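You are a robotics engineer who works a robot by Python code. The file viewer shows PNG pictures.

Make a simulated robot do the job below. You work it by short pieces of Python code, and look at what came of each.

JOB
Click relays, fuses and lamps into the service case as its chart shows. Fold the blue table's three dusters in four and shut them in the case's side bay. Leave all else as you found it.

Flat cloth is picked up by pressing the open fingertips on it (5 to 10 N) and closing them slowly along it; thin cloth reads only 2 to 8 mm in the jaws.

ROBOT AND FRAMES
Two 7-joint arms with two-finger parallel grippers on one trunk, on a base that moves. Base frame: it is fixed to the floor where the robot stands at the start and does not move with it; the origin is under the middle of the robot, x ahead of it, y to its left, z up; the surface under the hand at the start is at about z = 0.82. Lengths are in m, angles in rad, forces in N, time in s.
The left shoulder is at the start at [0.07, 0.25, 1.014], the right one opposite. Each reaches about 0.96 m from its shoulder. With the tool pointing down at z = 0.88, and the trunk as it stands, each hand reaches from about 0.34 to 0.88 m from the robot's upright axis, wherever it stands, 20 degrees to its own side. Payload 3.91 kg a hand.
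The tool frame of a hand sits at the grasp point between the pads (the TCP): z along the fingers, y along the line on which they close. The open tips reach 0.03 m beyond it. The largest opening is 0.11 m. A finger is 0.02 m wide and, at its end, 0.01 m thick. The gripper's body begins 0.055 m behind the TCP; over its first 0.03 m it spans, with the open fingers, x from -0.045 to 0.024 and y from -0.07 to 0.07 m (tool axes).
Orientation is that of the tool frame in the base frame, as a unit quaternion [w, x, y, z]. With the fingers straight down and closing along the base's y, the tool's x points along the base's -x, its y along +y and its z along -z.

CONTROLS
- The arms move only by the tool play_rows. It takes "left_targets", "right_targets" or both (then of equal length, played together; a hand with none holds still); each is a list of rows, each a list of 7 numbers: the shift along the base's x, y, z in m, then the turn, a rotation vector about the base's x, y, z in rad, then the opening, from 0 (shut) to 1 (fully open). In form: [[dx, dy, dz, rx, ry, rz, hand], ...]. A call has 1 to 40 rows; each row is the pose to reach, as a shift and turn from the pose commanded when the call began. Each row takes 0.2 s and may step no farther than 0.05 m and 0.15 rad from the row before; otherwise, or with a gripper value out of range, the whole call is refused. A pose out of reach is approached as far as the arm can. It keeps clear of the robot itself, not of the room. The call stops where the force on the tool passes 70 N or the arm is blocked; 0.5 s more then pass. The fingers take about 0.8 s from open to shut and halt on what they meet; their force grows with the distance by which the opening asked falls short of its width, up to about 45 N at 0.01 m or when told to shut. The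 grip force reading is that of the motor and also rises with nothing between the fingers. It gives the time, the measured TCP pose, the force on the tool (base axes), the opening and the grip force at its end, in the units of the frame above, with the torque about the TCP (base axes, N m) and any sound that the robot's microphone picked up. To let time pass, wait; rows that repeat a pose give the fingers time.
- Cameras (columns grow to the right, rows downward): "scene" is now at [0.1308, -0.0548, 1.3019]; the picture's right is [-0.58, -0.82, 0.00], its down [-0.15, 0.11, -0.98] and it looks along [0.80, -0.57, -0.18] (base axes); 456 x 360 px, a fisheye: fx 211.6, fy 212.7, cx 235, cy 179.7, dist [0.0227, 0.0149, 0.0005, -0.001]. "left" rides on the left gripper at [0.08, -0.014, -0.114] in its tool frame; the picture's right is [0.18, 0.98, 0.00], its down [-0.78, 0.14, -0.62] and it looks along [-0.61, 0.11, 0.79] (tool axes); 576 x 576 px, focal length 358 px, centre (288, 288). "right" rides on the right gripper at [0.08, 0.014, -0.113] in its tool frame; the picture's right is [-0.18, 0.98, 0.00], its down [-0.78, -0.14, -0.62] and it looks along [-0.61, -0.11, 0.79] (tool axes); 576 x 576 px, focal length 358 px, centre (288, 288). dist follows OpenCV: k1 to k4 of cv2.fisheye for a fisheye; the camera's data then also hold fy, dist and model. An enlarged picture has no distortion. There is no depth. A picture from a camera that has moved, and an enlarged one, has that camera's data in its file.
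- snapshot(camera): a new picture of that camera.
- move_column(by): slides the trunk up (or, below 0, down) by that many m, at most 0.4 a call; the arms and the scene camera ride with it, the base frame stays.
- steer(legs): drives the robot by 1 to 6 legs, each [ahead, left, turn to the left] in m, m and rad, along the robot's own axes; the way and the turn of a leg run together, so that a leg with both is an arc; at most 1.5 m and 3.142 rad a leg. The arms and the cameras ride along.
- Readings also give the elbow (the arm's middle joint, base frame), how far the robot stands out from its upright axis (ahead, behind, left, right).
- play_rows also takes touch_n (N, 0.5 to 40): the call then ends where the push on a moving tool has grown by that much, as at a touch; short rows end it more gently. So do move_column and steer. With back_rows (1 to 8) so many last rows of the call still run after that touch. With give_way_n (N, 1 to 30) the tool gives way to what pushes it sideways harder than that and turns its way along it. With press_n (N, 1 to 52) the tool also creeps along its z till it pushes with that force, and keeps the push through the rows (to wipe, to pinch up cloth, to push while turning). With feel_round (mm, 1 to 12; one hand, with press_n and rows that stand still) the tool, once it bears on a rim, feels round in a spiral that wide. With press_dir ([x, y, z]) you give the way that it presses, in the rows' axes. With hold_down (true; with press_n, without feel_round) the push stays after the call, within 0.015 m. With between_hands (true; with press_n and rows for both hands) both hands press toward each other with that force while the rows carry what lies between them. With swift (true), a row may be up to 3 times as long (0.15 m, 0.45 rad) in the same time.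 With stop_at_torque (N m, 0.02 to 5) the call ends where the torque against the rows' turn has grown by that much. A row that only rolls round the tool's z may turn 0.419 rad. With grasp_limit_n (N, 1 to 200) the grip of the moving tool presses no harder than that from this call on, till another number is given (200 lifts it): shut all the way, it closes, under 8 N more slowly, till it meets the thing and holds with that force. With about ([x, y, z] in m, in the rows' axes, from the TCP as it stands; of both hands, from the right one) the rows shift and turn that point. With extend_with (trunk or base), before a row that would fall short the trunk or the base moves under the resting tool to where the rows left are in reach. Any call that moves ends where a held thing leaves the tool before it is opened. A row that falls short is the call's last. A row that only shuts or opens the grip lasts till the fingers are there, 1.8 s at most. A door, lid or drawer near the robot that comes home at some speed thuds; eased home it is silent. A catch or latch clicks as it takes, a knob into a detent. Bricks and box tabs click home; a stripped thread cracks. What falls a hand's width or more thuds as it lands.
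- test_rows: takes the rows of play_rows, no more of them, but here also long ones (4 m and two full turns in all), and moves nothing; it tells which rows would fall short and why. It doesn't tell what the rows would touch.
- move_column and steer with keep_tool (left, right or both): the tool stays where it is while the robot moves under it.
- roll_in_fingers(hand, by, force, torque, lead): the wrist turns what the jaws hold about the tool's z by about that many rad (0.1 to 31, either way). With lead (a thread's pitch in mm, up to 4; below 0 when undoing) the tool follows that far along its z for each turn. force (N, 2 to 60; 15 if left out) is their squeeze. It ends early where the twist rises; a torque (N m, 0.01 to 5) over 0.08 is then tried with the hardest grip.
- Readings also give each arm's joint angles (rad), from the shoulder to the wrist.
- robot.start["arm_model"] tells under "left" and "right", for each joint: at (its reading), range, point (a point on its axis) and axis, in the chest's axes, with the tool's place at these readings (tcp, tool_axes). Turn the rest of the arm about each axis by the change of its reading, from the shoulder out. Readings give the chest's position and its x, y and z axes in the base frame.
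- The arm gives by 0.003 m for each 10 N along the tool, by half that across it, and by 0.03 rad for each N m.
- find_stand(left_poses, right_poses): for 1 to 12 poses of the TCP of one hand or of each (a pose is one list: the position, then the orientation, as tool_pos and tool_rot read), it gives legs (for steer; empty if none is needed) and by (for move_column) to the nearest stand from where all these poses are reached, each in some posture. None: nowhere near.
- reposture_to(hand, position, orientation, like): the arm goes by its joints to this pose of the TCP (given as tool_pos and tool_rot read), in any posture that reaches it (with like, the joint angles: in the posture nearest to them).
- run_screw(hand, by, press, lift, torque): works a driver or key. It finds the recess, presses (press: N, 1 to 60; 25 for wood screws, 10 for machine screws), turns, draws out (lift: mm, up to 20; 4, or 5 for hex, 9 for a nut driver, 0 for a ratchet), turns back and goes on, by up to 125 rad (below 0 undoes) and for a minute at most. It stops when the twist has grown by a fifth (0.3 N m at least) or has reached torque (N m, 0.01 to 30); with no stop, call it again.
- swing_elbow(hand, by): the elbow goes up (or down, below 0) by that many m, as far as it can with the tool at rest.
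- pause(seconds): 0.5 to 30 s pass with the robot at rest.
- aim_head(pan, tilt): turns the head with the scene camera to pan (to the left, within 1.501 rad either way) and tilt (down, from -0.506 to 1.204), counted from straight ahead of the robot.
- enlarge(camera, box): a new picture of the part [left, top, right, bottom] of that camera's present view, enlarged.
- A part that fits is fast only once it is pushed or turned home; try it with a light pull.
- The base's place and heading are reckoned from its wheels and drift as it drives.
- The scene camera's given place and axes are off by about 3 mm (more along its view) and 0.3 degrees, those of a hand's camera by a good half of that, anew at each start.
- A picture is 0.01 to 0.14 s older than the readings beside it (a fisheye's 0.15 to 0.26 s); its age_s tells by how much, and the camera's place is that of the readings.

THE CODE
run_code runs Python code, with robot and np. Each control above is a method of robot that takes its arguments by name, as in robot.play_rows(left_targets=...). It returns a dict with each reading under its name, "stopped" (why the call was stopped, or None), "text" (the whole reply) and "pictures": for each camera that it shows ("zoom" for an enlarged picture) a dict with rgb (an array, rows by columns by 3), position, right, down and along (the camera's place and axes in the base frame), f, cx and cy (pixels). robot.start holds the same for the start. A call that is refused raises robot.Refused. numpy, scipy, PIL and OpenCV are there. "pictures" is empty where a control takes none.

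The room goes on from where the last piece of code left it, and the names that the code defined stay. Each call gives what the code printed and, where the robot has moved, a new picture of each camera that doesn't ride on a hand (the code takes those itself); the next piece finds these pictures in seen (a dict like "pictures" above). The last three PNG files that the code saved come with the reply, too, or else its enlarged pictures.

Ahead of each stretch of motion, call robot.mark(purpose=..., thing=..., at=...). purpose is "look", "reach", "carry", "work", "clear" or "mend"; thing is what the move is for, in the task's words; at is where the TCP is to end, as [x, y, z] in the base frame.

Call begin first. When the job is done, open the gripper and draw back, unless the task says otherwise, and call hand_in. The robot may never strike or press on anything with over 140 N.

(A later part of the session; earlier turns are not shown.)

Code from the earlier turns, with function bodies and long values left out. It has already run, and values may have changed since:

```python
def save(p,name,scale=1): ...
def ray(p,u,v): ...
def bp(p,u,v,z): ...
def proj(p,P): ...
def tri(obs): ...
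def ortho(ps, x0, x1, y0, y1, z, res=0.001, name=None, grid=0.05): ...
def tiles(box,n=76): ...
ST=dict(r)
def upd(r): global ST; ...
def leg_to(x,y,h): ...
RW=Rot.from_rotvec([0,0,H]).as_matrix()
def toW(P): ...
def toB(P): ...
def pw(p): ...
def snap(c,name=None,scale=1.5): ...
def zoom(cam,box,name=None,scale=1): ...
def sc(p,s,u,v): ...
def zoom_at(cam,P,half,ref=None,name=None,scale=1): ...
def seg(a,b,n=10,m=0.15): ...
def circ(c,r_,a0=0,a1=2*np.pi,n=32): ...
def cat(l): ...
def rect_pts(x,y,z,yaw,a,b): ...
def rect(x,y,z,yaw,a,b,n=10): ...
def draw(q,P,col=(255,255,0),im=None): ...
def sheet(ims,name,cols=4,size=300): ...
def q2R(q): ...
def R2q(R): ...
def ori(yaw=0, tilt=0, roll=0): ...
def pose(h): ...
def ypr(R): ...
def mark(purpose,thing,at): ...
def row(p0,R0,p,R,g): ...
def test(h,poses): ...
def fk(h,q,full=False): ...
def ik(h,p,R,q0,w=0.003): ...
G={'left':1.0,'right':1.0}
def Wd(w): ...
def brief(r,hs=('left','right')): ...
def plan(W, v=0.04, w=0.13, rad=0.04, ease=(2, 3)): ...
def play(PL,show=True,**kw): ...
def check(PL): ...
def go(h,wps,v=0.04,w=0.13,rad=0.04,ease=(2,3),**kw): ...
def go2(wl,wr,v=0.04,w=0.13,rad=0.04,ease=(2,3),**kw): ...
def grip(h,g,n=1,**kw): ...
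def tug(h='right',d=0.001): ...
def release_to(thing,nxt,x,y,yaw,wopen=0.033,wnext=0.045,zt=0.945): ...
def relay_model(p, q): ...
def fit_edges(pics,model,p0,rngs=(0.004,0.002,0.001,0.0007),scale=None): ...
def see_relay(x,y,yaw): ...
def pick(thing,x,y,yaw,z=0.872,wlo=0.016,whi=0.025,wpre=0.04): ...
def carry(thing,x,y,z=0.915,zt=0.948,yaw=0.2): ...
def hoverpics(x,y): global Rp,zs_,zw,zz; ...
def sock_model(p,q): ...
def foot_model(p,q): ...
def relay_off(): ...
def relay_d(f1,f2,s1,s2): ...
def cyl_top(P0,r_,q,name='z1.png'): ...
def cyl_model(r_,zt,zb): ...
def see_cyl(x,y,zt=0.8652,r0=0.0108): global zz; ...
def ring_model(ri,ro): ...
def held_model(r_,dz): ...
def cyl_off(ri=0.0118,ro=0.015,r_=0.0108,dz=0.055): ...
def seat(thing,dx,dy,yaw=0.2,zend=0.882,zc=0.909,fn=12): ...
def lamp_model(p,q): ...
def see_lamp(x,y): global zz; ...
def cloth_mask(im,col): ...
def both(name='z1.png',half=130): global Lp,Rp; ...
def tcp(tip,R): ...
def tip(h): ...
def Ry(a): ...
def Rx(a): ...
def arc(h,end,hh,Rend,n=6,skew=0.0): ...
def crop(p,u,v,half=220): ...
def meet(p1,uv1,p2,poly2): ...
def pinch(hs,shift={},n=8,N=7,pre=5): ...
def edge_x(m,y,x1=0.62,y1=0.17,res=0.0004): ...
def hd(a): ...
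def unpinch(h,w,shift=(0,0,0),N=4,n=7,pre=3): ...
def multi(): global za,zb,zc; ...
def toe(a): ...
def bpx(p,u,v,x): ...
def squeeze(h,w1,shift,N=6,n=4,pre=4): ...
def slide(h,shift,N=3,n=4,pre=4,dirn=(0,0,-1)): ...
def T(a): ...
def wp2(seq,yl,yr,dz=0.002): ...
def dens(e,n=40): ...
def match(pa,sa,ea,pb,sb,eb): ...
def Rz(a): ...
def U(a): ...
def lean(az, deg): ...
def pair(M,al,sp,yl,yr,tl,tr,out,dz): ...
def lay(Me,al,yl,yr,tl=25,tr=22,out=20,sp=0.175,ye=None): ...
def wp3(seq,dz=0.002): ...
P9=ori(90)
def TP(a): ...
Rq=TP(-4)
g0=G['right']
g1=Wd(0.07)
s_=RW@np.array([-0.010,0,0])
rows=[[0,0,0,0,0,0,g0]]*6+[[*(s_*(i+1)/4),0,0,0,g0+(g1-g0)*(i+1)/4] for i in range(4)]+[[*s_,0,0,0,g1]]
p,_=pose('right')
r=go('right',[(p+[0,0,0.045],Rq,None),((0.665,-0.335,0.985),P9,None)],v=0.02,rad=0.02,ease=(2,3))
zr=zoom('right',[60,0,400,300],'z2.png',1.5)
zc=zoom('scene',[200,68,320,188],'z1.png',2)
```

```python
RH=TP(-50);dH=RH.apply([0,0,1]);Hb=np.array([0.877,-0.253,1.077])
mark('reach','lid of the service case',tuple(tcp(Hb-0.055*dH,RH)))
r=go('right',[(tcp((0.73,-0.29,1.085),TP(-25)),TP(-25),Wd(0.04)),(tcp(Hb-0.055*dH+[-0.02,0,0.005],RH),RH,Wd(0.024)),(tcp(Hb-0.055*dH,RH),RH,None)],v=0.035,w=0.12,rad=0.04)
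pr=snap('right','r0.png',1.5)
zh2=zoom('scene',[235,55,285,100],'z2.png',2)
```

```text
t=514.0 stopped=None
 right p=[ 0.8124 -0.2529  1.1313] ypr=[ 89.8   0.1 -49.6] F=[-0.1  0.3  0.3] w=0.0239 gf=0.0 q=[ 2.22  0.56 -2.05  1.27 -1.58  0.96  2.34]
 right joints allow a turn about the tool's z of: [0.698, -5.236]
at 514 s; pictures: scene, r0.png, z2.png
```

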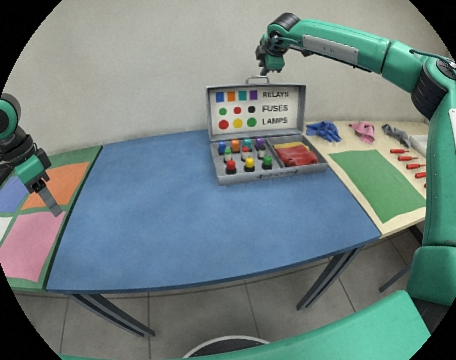

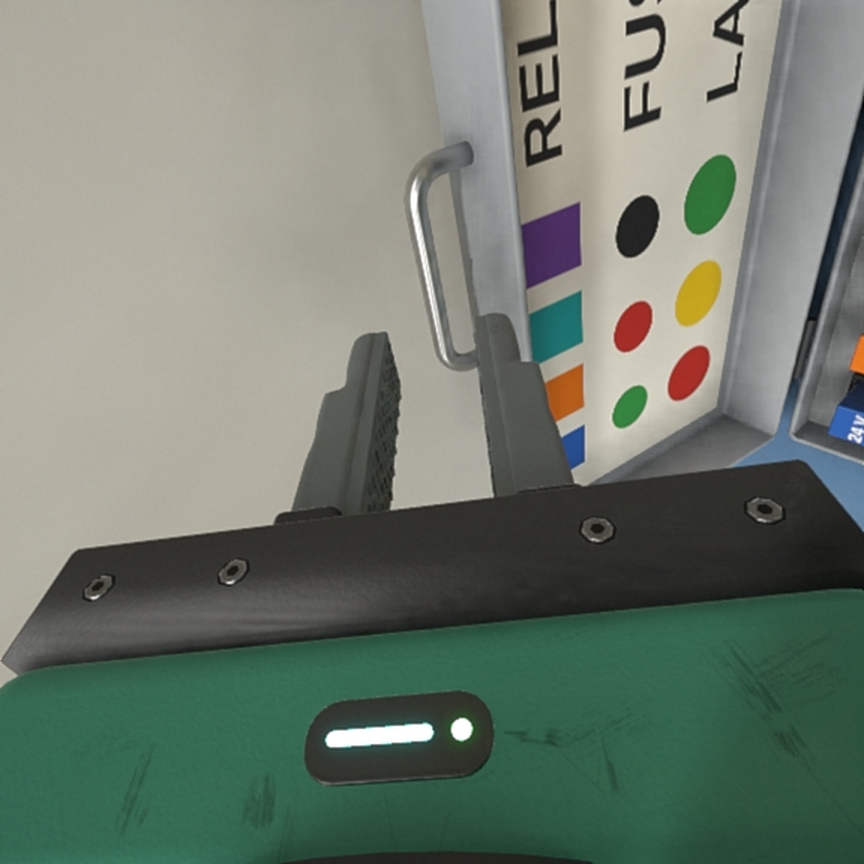

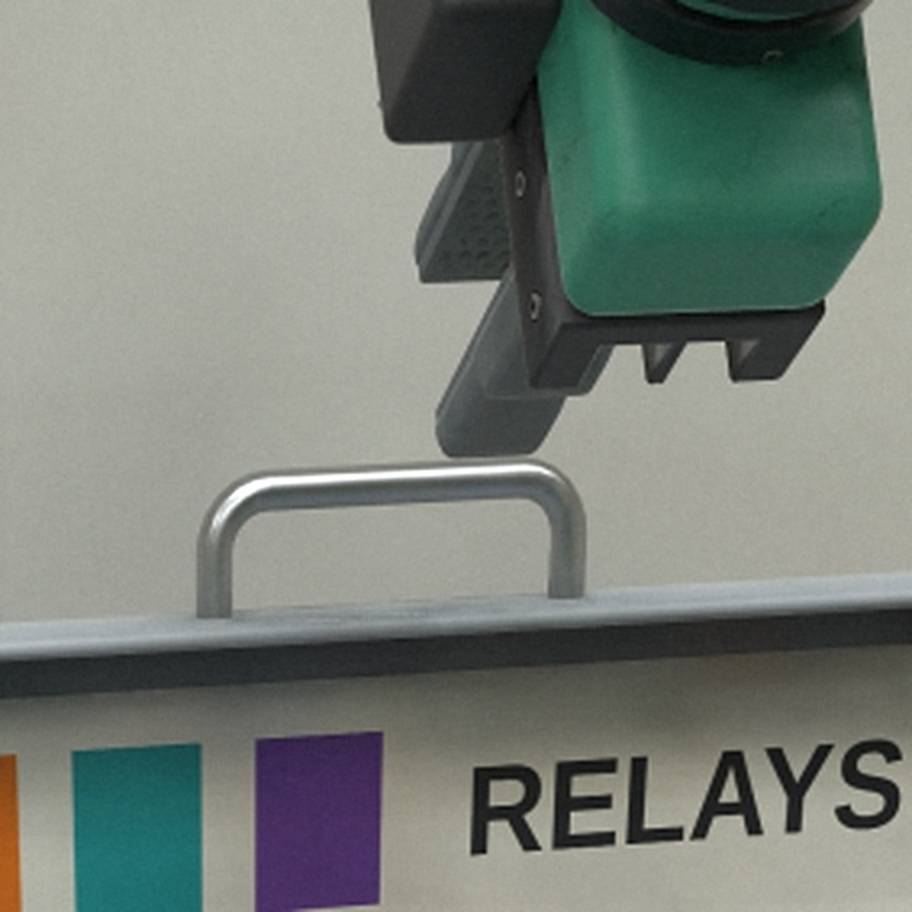

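```python
zr=zoom('right',[240,80,400,270],'z1.png',1.6)
zk=zoom('right',[476,170,576,290],'z3.png',1.2)
print('foot R',tri([sc(pr,1.5,468,153),sc(zh2,2,567,596)]))
print('bend R',tri([sc(pr,1.5,421,177),sc(zh2,2,557,489)]))
print('bend L',tri([sc(pr,1.5,452,360),sc(zh2,2,226,503)]))
for nm,a,b in [('purple TR',(521,224),(383,732)),('purple TL',(527,288),(256,740)),('green lamp dot',(710,194),None)]:
    if b: print(nm,tri([sc(pr,1.5,*a),sc(zh2,2,*b)]))
    else: print(nm,tri([sc(pr,1.5,*a),sc(zc,2,371,465)]))
print('red lamp dot',tri([sc(pr,1.5,689,372),sc(zc,2,180,483)]))
print('hinge L',tri([sc(pr,1.5,812,322),sc(zc,2,262,589)]),tri([sc(pr,1.5,801,378),sc(zc,2,188,594)]))
```

```text
foot R (array([ 0.8715, -0.2929,  1.0542]), [[-0.2, 0.2], [0.2, 0.3]])
bend R (array([ 0.8751, -0.29  ,  1.0743]), [[-1.1, 1.3], [1.2, 1.7]])
bend L (array([ 0.8767, -0.2167,  1.0744]), [[-1.0, 0.9], [0.9, 2.1]])
purple TR (array([ 0.8786, -0.2564,  1.0248]), [[-1.8, 2.0], [2.3, 2.8]])
purple TL (array([ 0.8788, -0.2272,  1.0244]), [[-2.0, 2.1], [2.6, 3.6]])
green lamp dot (array([ 0.8594, -0.2333,  0.9027]), [[-1.0, 1.1], [0.6, 0.5]])
red lamp dot (array([ 0.8587, -0.1233,  0.9023]), [[-0.9, 0.7], [0.6, 0.7]])
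hinge L (array([ 0.8081, -0.1569,  0.8626]), [[2.4, -2.1], [-1.8, -1.3]]) (array([ 0.8069, -0.1171,  0.8632]), [[0.1, -0.2], [-0.2, -0.1]])
at 514 s; pictures: z1.png, z3.png
```

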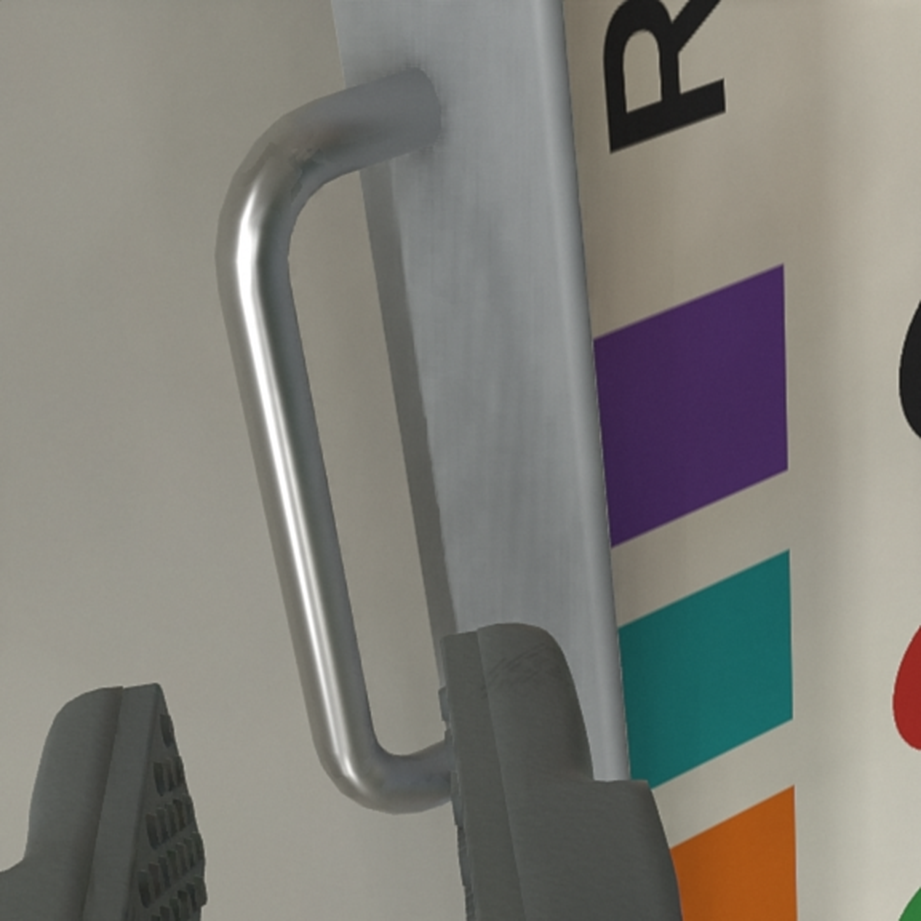

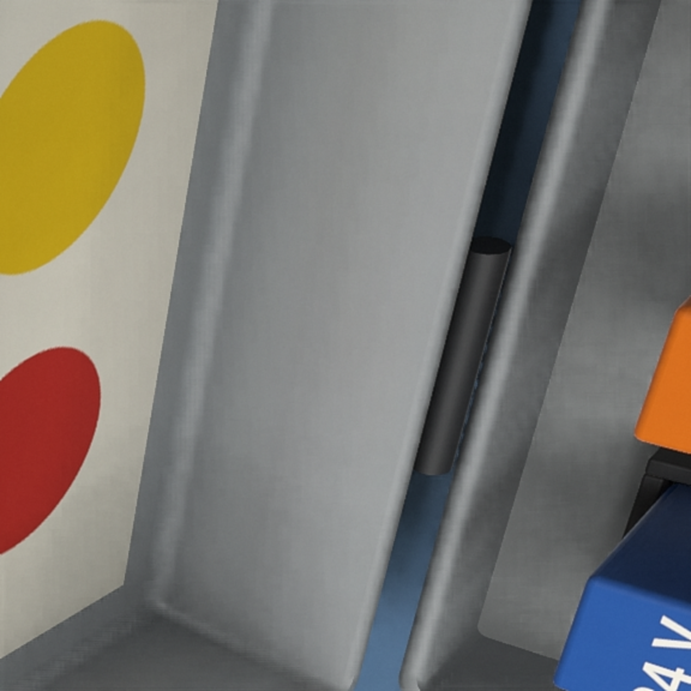

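```python
Hb=np.array([0.877,-0.2535,1.077]);nH=np.array([0.643,0,0.766])
mark('reach','lid of the service case',tuple(tcp(Hb+0.009*dH,RH)))
r=go('right',[(tcp(Hb-0.012*dH+0.0015*nH,RH),RH,Wd(0.019)),(tcp(Hb+0.009*dH+0.0015*nH,RH),RH,None)],v=0.012,ease=(2,3),rad=0.005)
zr=zoom('right',[220,130,380,320],'z1.png',1.3)
```

```text
t=515.8 stopped=None
 right p=[ 0.862  -0.2535  1.0916] ypr=[ 89.9  -0.1 -50. ] F=[-0.1  0.5  0.4] w=0.0179 gf=0.1 q=[ 2.12  0.48 -2.06  1.11 -1.57  0.87  2.27]
 right joints allow a turn about the tool's z of: [0.698, -5.236]
at 516 s; pictures: scene, z1.png
```

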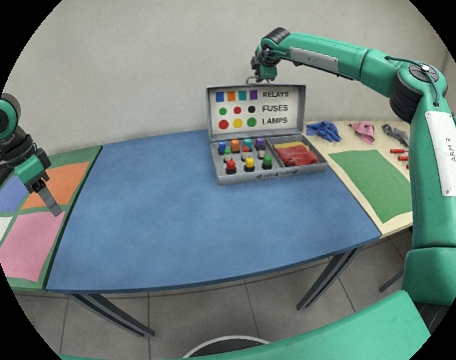

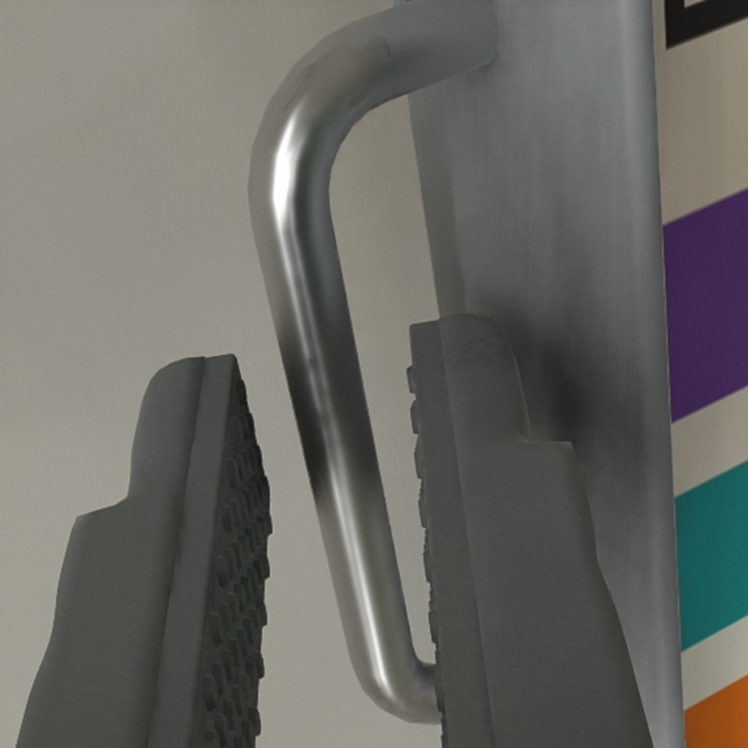

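```python
p,R=pose('right')
b=tri([sc(zr,1.3,305,165),sc(zh2,2,557,489)]);print(b,R.inv().apply(b[0]-tip('right')))
r=grip('right',0,2,grasp_limit_n=10)
Hg=np.array([0.815,-0.2535,0.858]);p0,_=pose('right');B0=tip('right')-0.009*dH;print(B0)
def lidp(ang):  # ang: lid's opening in degrees
    return Hg+Ry(ang-100).apply(B0-Hg)+(p0-B0)
print(lidp(55),lidp(0))
mark('work','lid of the service case',tuple(lidp(0)))
r=go('right',[(lidp(a),RH,None) for a in np.arange(95,54,-5)],v=0.016,rad=0.008,ease=(4,2))
zr=zoom('right',[220,130,380,320],'z1.png',1.3)
```

```text
(array([ 0.8723, -0.2877,  1.0766]), [[6.5, -6.0], [-1.2, -2.3]]) [ 0.0342  0.0049 -0.0123]
t=517.0 stopped=None
 right p=[ 0.8621 -0.2534  1.0906] ypr=[ 89.8  -0.1 -50. ] F=[-1.5  0.9  0.5] w=0.0074 gf=33.7 q=[ 2.12  0.48 -2.06  1.11 -1.57  0.87  2.28]
 right joints allow a turn about the tool's z of: [0.698, -5.236]
[ 0.8782 -0.2535  1.0771]
[ 0.6887 -0.2534  1.0711] [ 0.5722 -0.2534  0.8957]
t=520.1 stopped=None
 right p=[ 0.6878 -0.2547  1.0732] ypr=[ 90.   -0.2 -50.4] F=[-0.4 -2.7  1.6] w=0.0074 gf=33.2 q=[ 2.33  0.8  -2.09  1.82 -1.84  1.01  2.7 ]
 right joints allow a turn about the tool's z of: [0.349, -5.76]
at 520 s; pictures: scene, z1.png
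```

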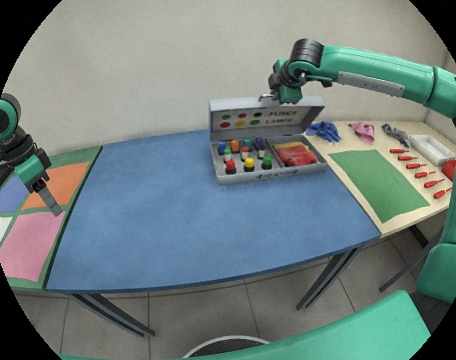

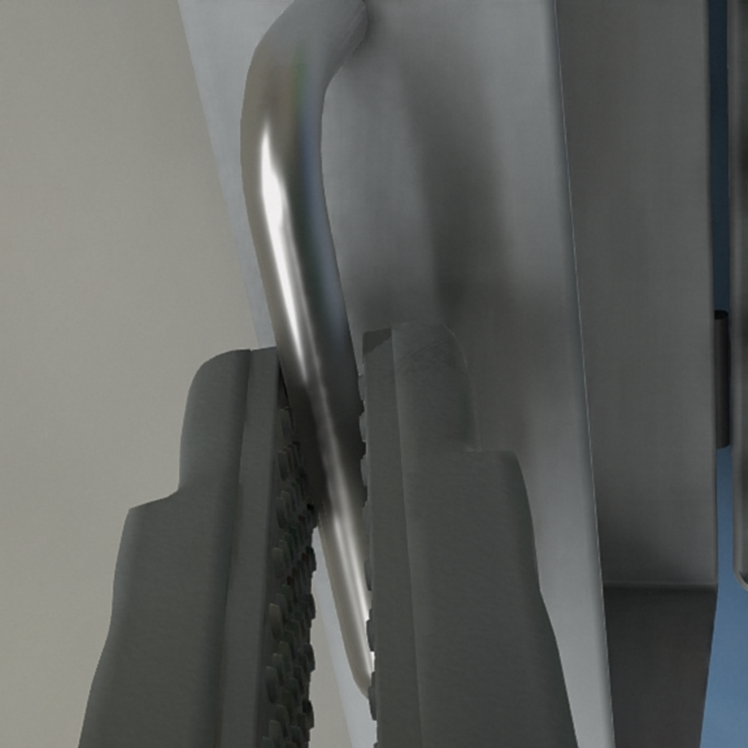

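```python
def lidw(ang,tilt):
    R=TP(-tilt);B=Hg+Ry(ang-100).apply(B0-Hg);return (tcp(B+0.009*R.apply([0,0,1]),R),R,None)
for te in (50,45,40):
    W_=[lidw(a,50+(te-50)*(55-a)/55) for a in np.arange(50,-1,-5)]
    t=check(plan({'right':W_},v=0.016,rad=0.008));print(te,t[:300])
    if 'every row' in t: break
r=go('right',[lidw(a,50+(te-50)*(55-a)/55) for a in list(np.arange(50,9,-5))+[6]],v=0.016,rad=0.008,ease=(2,5))
z=zoom('scene',[205,110,345,200],'z1.png',2)
```

```text
50 every row is in reach
t=523.7 stopped=None
 right p=[ 0.5756 -0.255   0.9181] ypr=[ 90.   -0.6 -49.9] F=[-0.5 -5.5 -0.8] w=0.0074 gf=34.5 q=[ 1.95  1.04 -1.92  2.28 -2.3   1.21  2.99]
 right joints allow a turn about the tool's z of: [0.0, -6.283]
at 524 s; pictures: scene, z1.png
```

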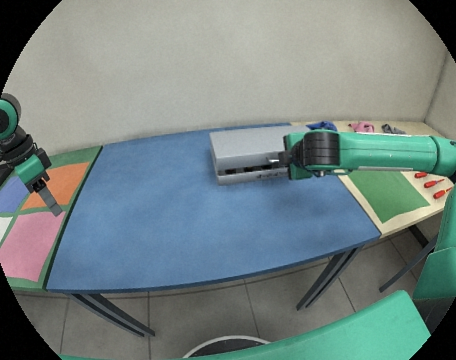

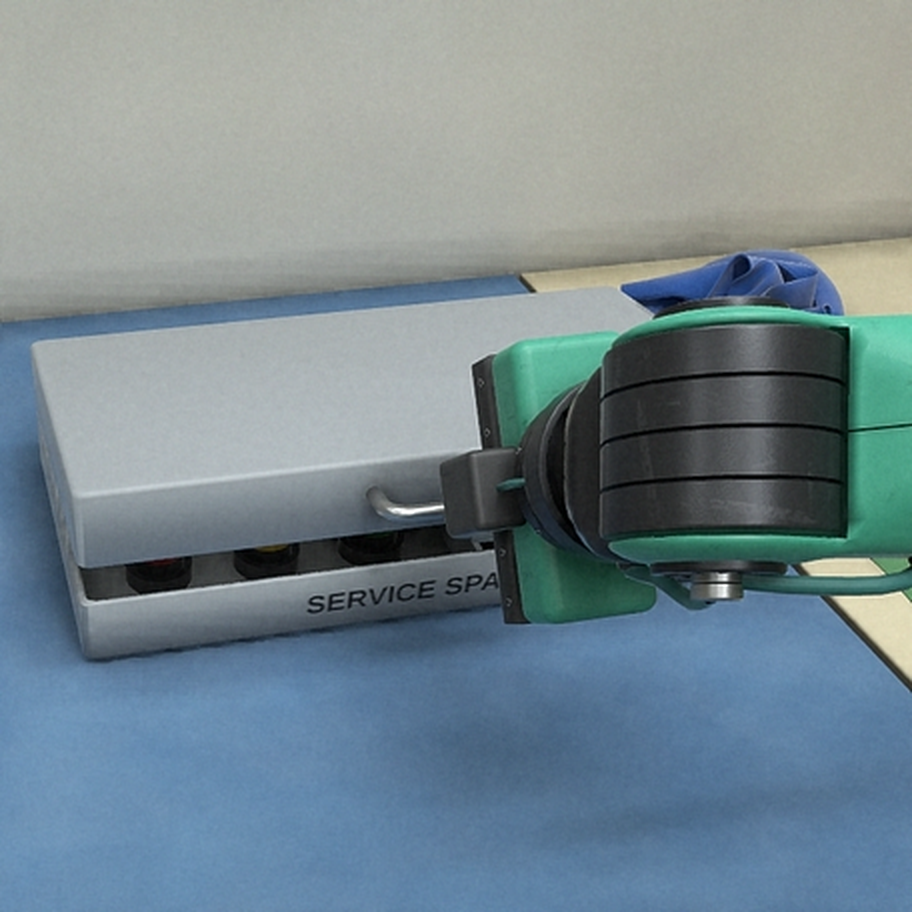

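```python
pr=snap('right','r0.png',1.5)
print(ST['right_wrist_force'],RW.T@np.array(ST['right_wrist_force']),ST['right_wrist_torque'])
```

```text
[-2.0, -5.1, -0.8] [-0.4854 -5.4566 -0.8   ] [-0.42, 0.1, -0.08]
at 524 s; pictures: r0.png
```

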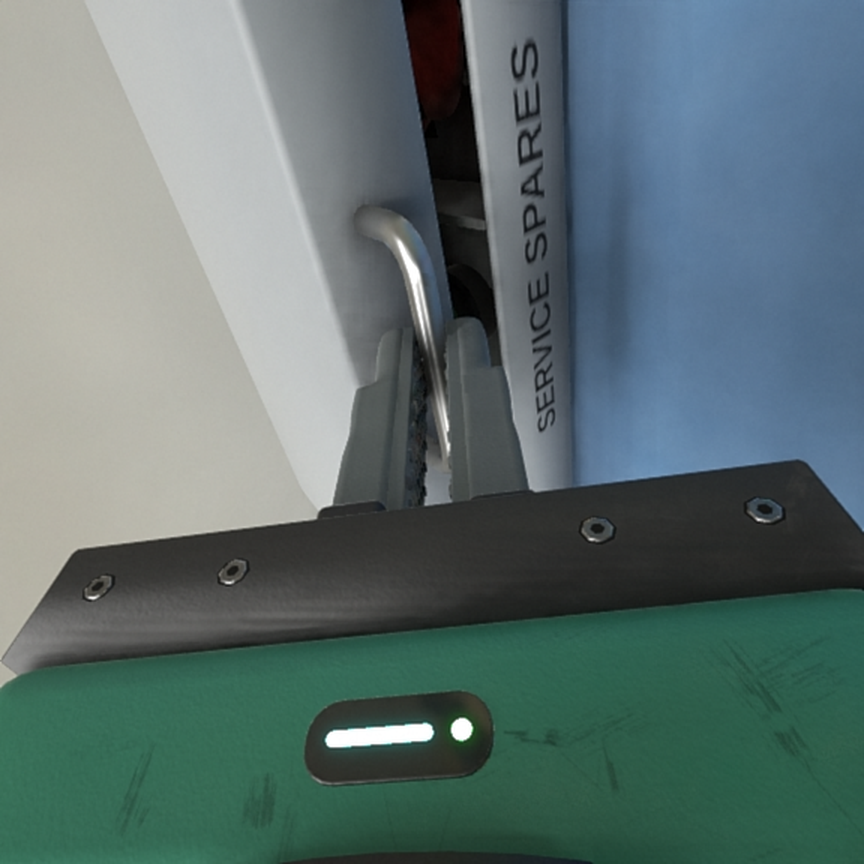

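```python
W_=[]
for a in (4,2,0,-2):
    p_,R_,_=lidw(a,50);W_.append((p_+[0,-0.003,0],R_,None))
r=go('right',W_,v=0.004,rad=0.002,ease=(1,1),touch_n=9)
print(r['text'][-700:])
pr=snap('right','r0.png',1.5)
```

```text
t=526.0 stopped=stopped in row 9 (right hand): the force on the tool changed by as much as was asked; the commanded pose now lies on the row's line, as far along as the tool got
 right p=[ 0.5725 -0.2549  0.8967] ypr=[ 90.5  -0.4 -50.2] F=[ 0.3 -1.4 -0.2] w=0.0074 gf=33.4 q=[ 1.8   1.06 -1.82  2.29 -2.38  1.22  2.97]
 right joints allow a turn about the tool's z of: [0.0, -6.283] | stopped in row 9 (right hand): the force on the tool changed by as much as was asked; the commanded pose now lies on the row's line, as far along as the tool got
_torque: [-0.31, 0.02, -0.02]
right_width: 0.0074
right_gripper_force: 33.4
right_joint angles: [1.801, 1.065, -1.815, 2.29, -2.384, 1.223, 2.974]
right_elbow: [0.261, -0.3372, 1.0571]
right joints allow a turn about the tool's z of: [0.0, -6.283]
trunk travel left (down, up): [-0.448, 0.492]
robot x, y, heading: [0.165, 0.3086, -0.285]
stands out: [0.61, 0.29, 0.68, 0.66]
chest position: [0.1656, 0.3064, 1.0131]
chest axes: [[0.9593, -0.2825, -0.0031], [0.2825, 0.9593, 0.0001], [0.0029, -0.001, 1.0]]
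head pan, tilt: [-0.201, 0.702]
stopped in row 9 (right hand): the force on the tool changed by as much as was asked; the commanded pose now lies on the row's line, as far along as the tool got
at 526 s; pictures: scene, r0.png
```

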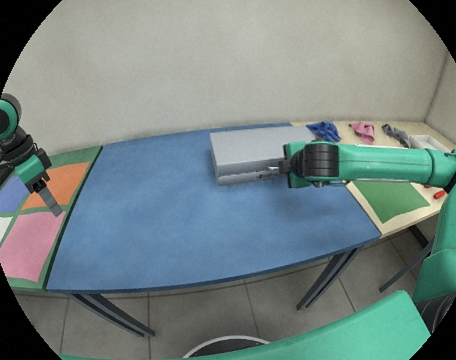

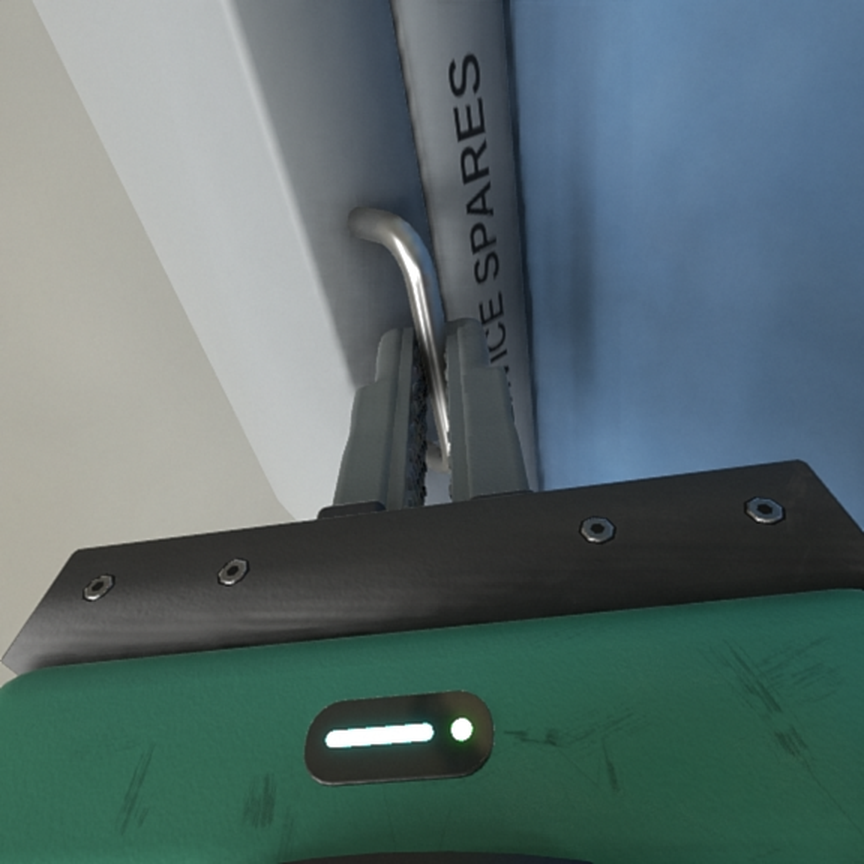

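```python
print(r.get('heard'))
p,R=pose('right')
mark('clear','lid of the service case',(0.47,-0.33,1.03))
r=grip('right',Wd(0.017),2,grasp_limit_n=200)
r=go('right',[(p-0.04*dH,RH,None),((0.51,-0.29,0.97),TP(-35),Wd(0.05)),((0.47,-0.36,1.02),TP(-15),Wd(0.08))],v=0.025,w=0.1,rad=0.02,ease=(3,3))
print(r.get('heard'))
s=snap('scene','s0.png',2)
z=zoom('scene',[205,115,340,195],'z1.png',2.4)
```

```text
None
t=526.7 stopped=None
 right p=[ 0.5725 -0.2538  0.8968] ypr=[ 90.1   0.7 -49.8] F=[-0.2  0.6  0.5] w=0.0175 gf=0.0 q=[ 1.8   1.06 -1.81  2.29 -2.37  1.22  2.99]
 right joints allow a turn about the tool's z of: [0.0, -6.283]
t=529.6 stopped=None
 right p=[ 0.4704 -0.3606  1.02  ] ypr=[ 90.    0.2 -15.2] F=[-0.   0.4  0.3] w=0.0808 gf=0.0 q=[ 2.11  1.26 -1.62  2.12 -1.39  1.71  2.44]
 right joints allow a turn about the tool's z of: [0.524, -5.411]
None
at 530 s; pictures: scene, s0.png, z1.png
```

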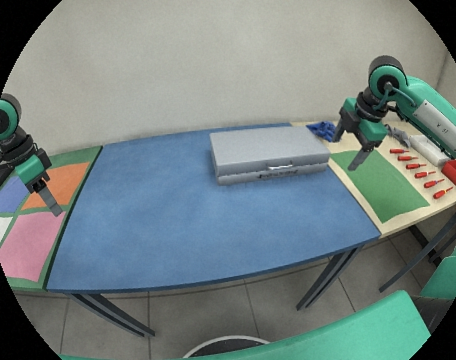

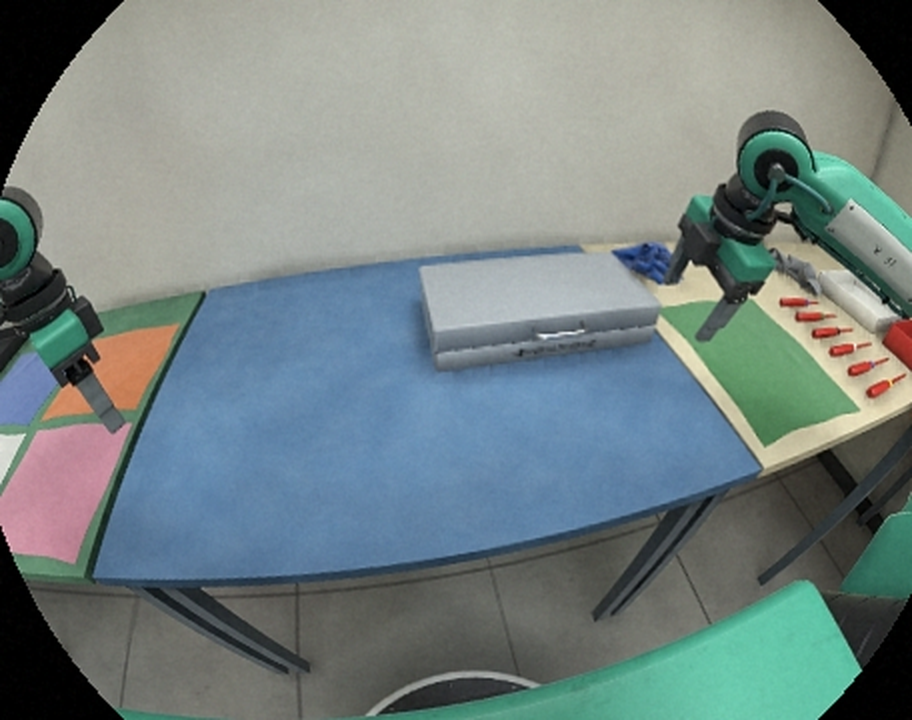

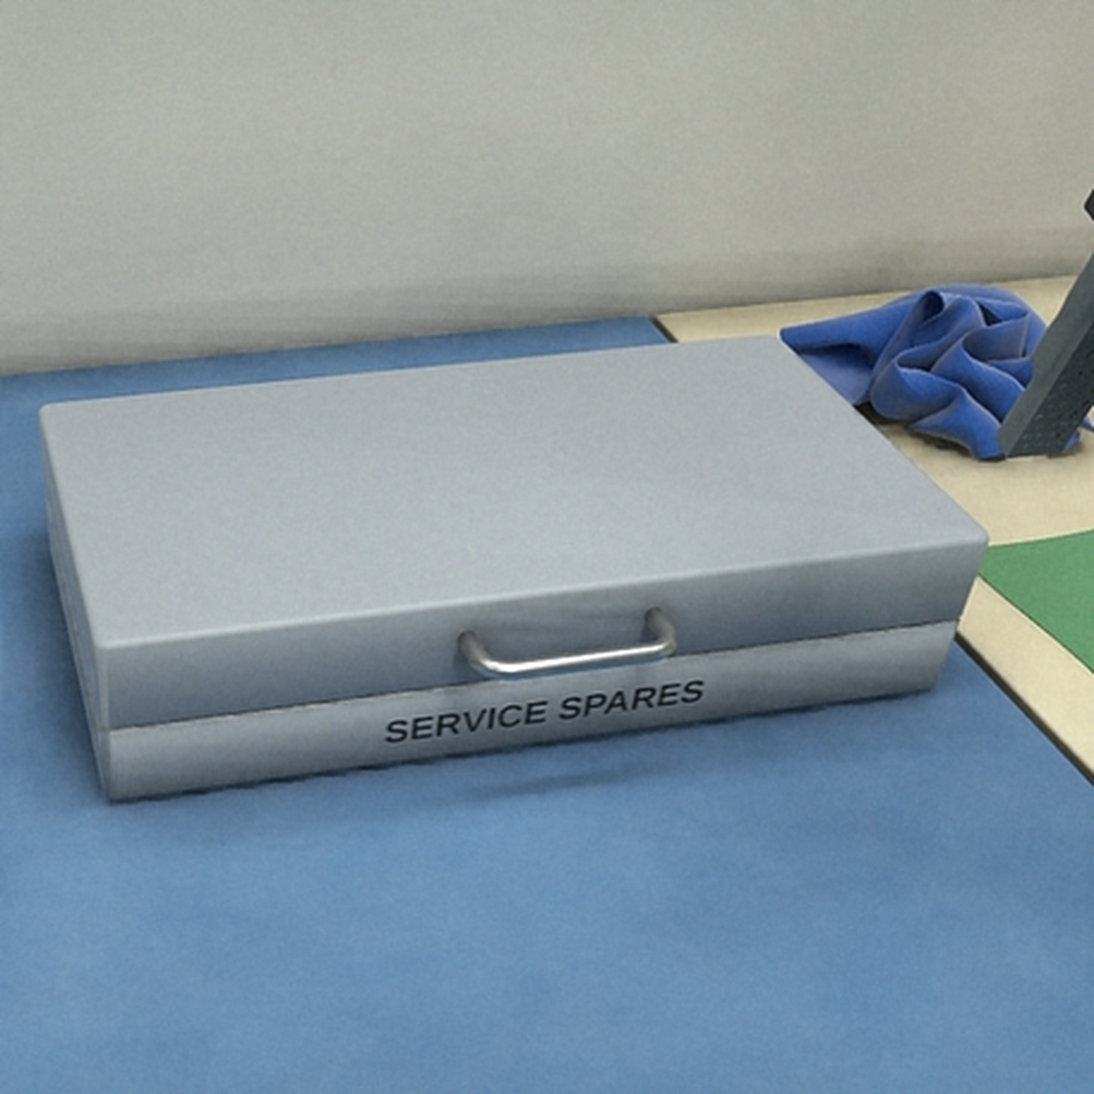

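Request:
hand_in()

```text
Handed in.
```

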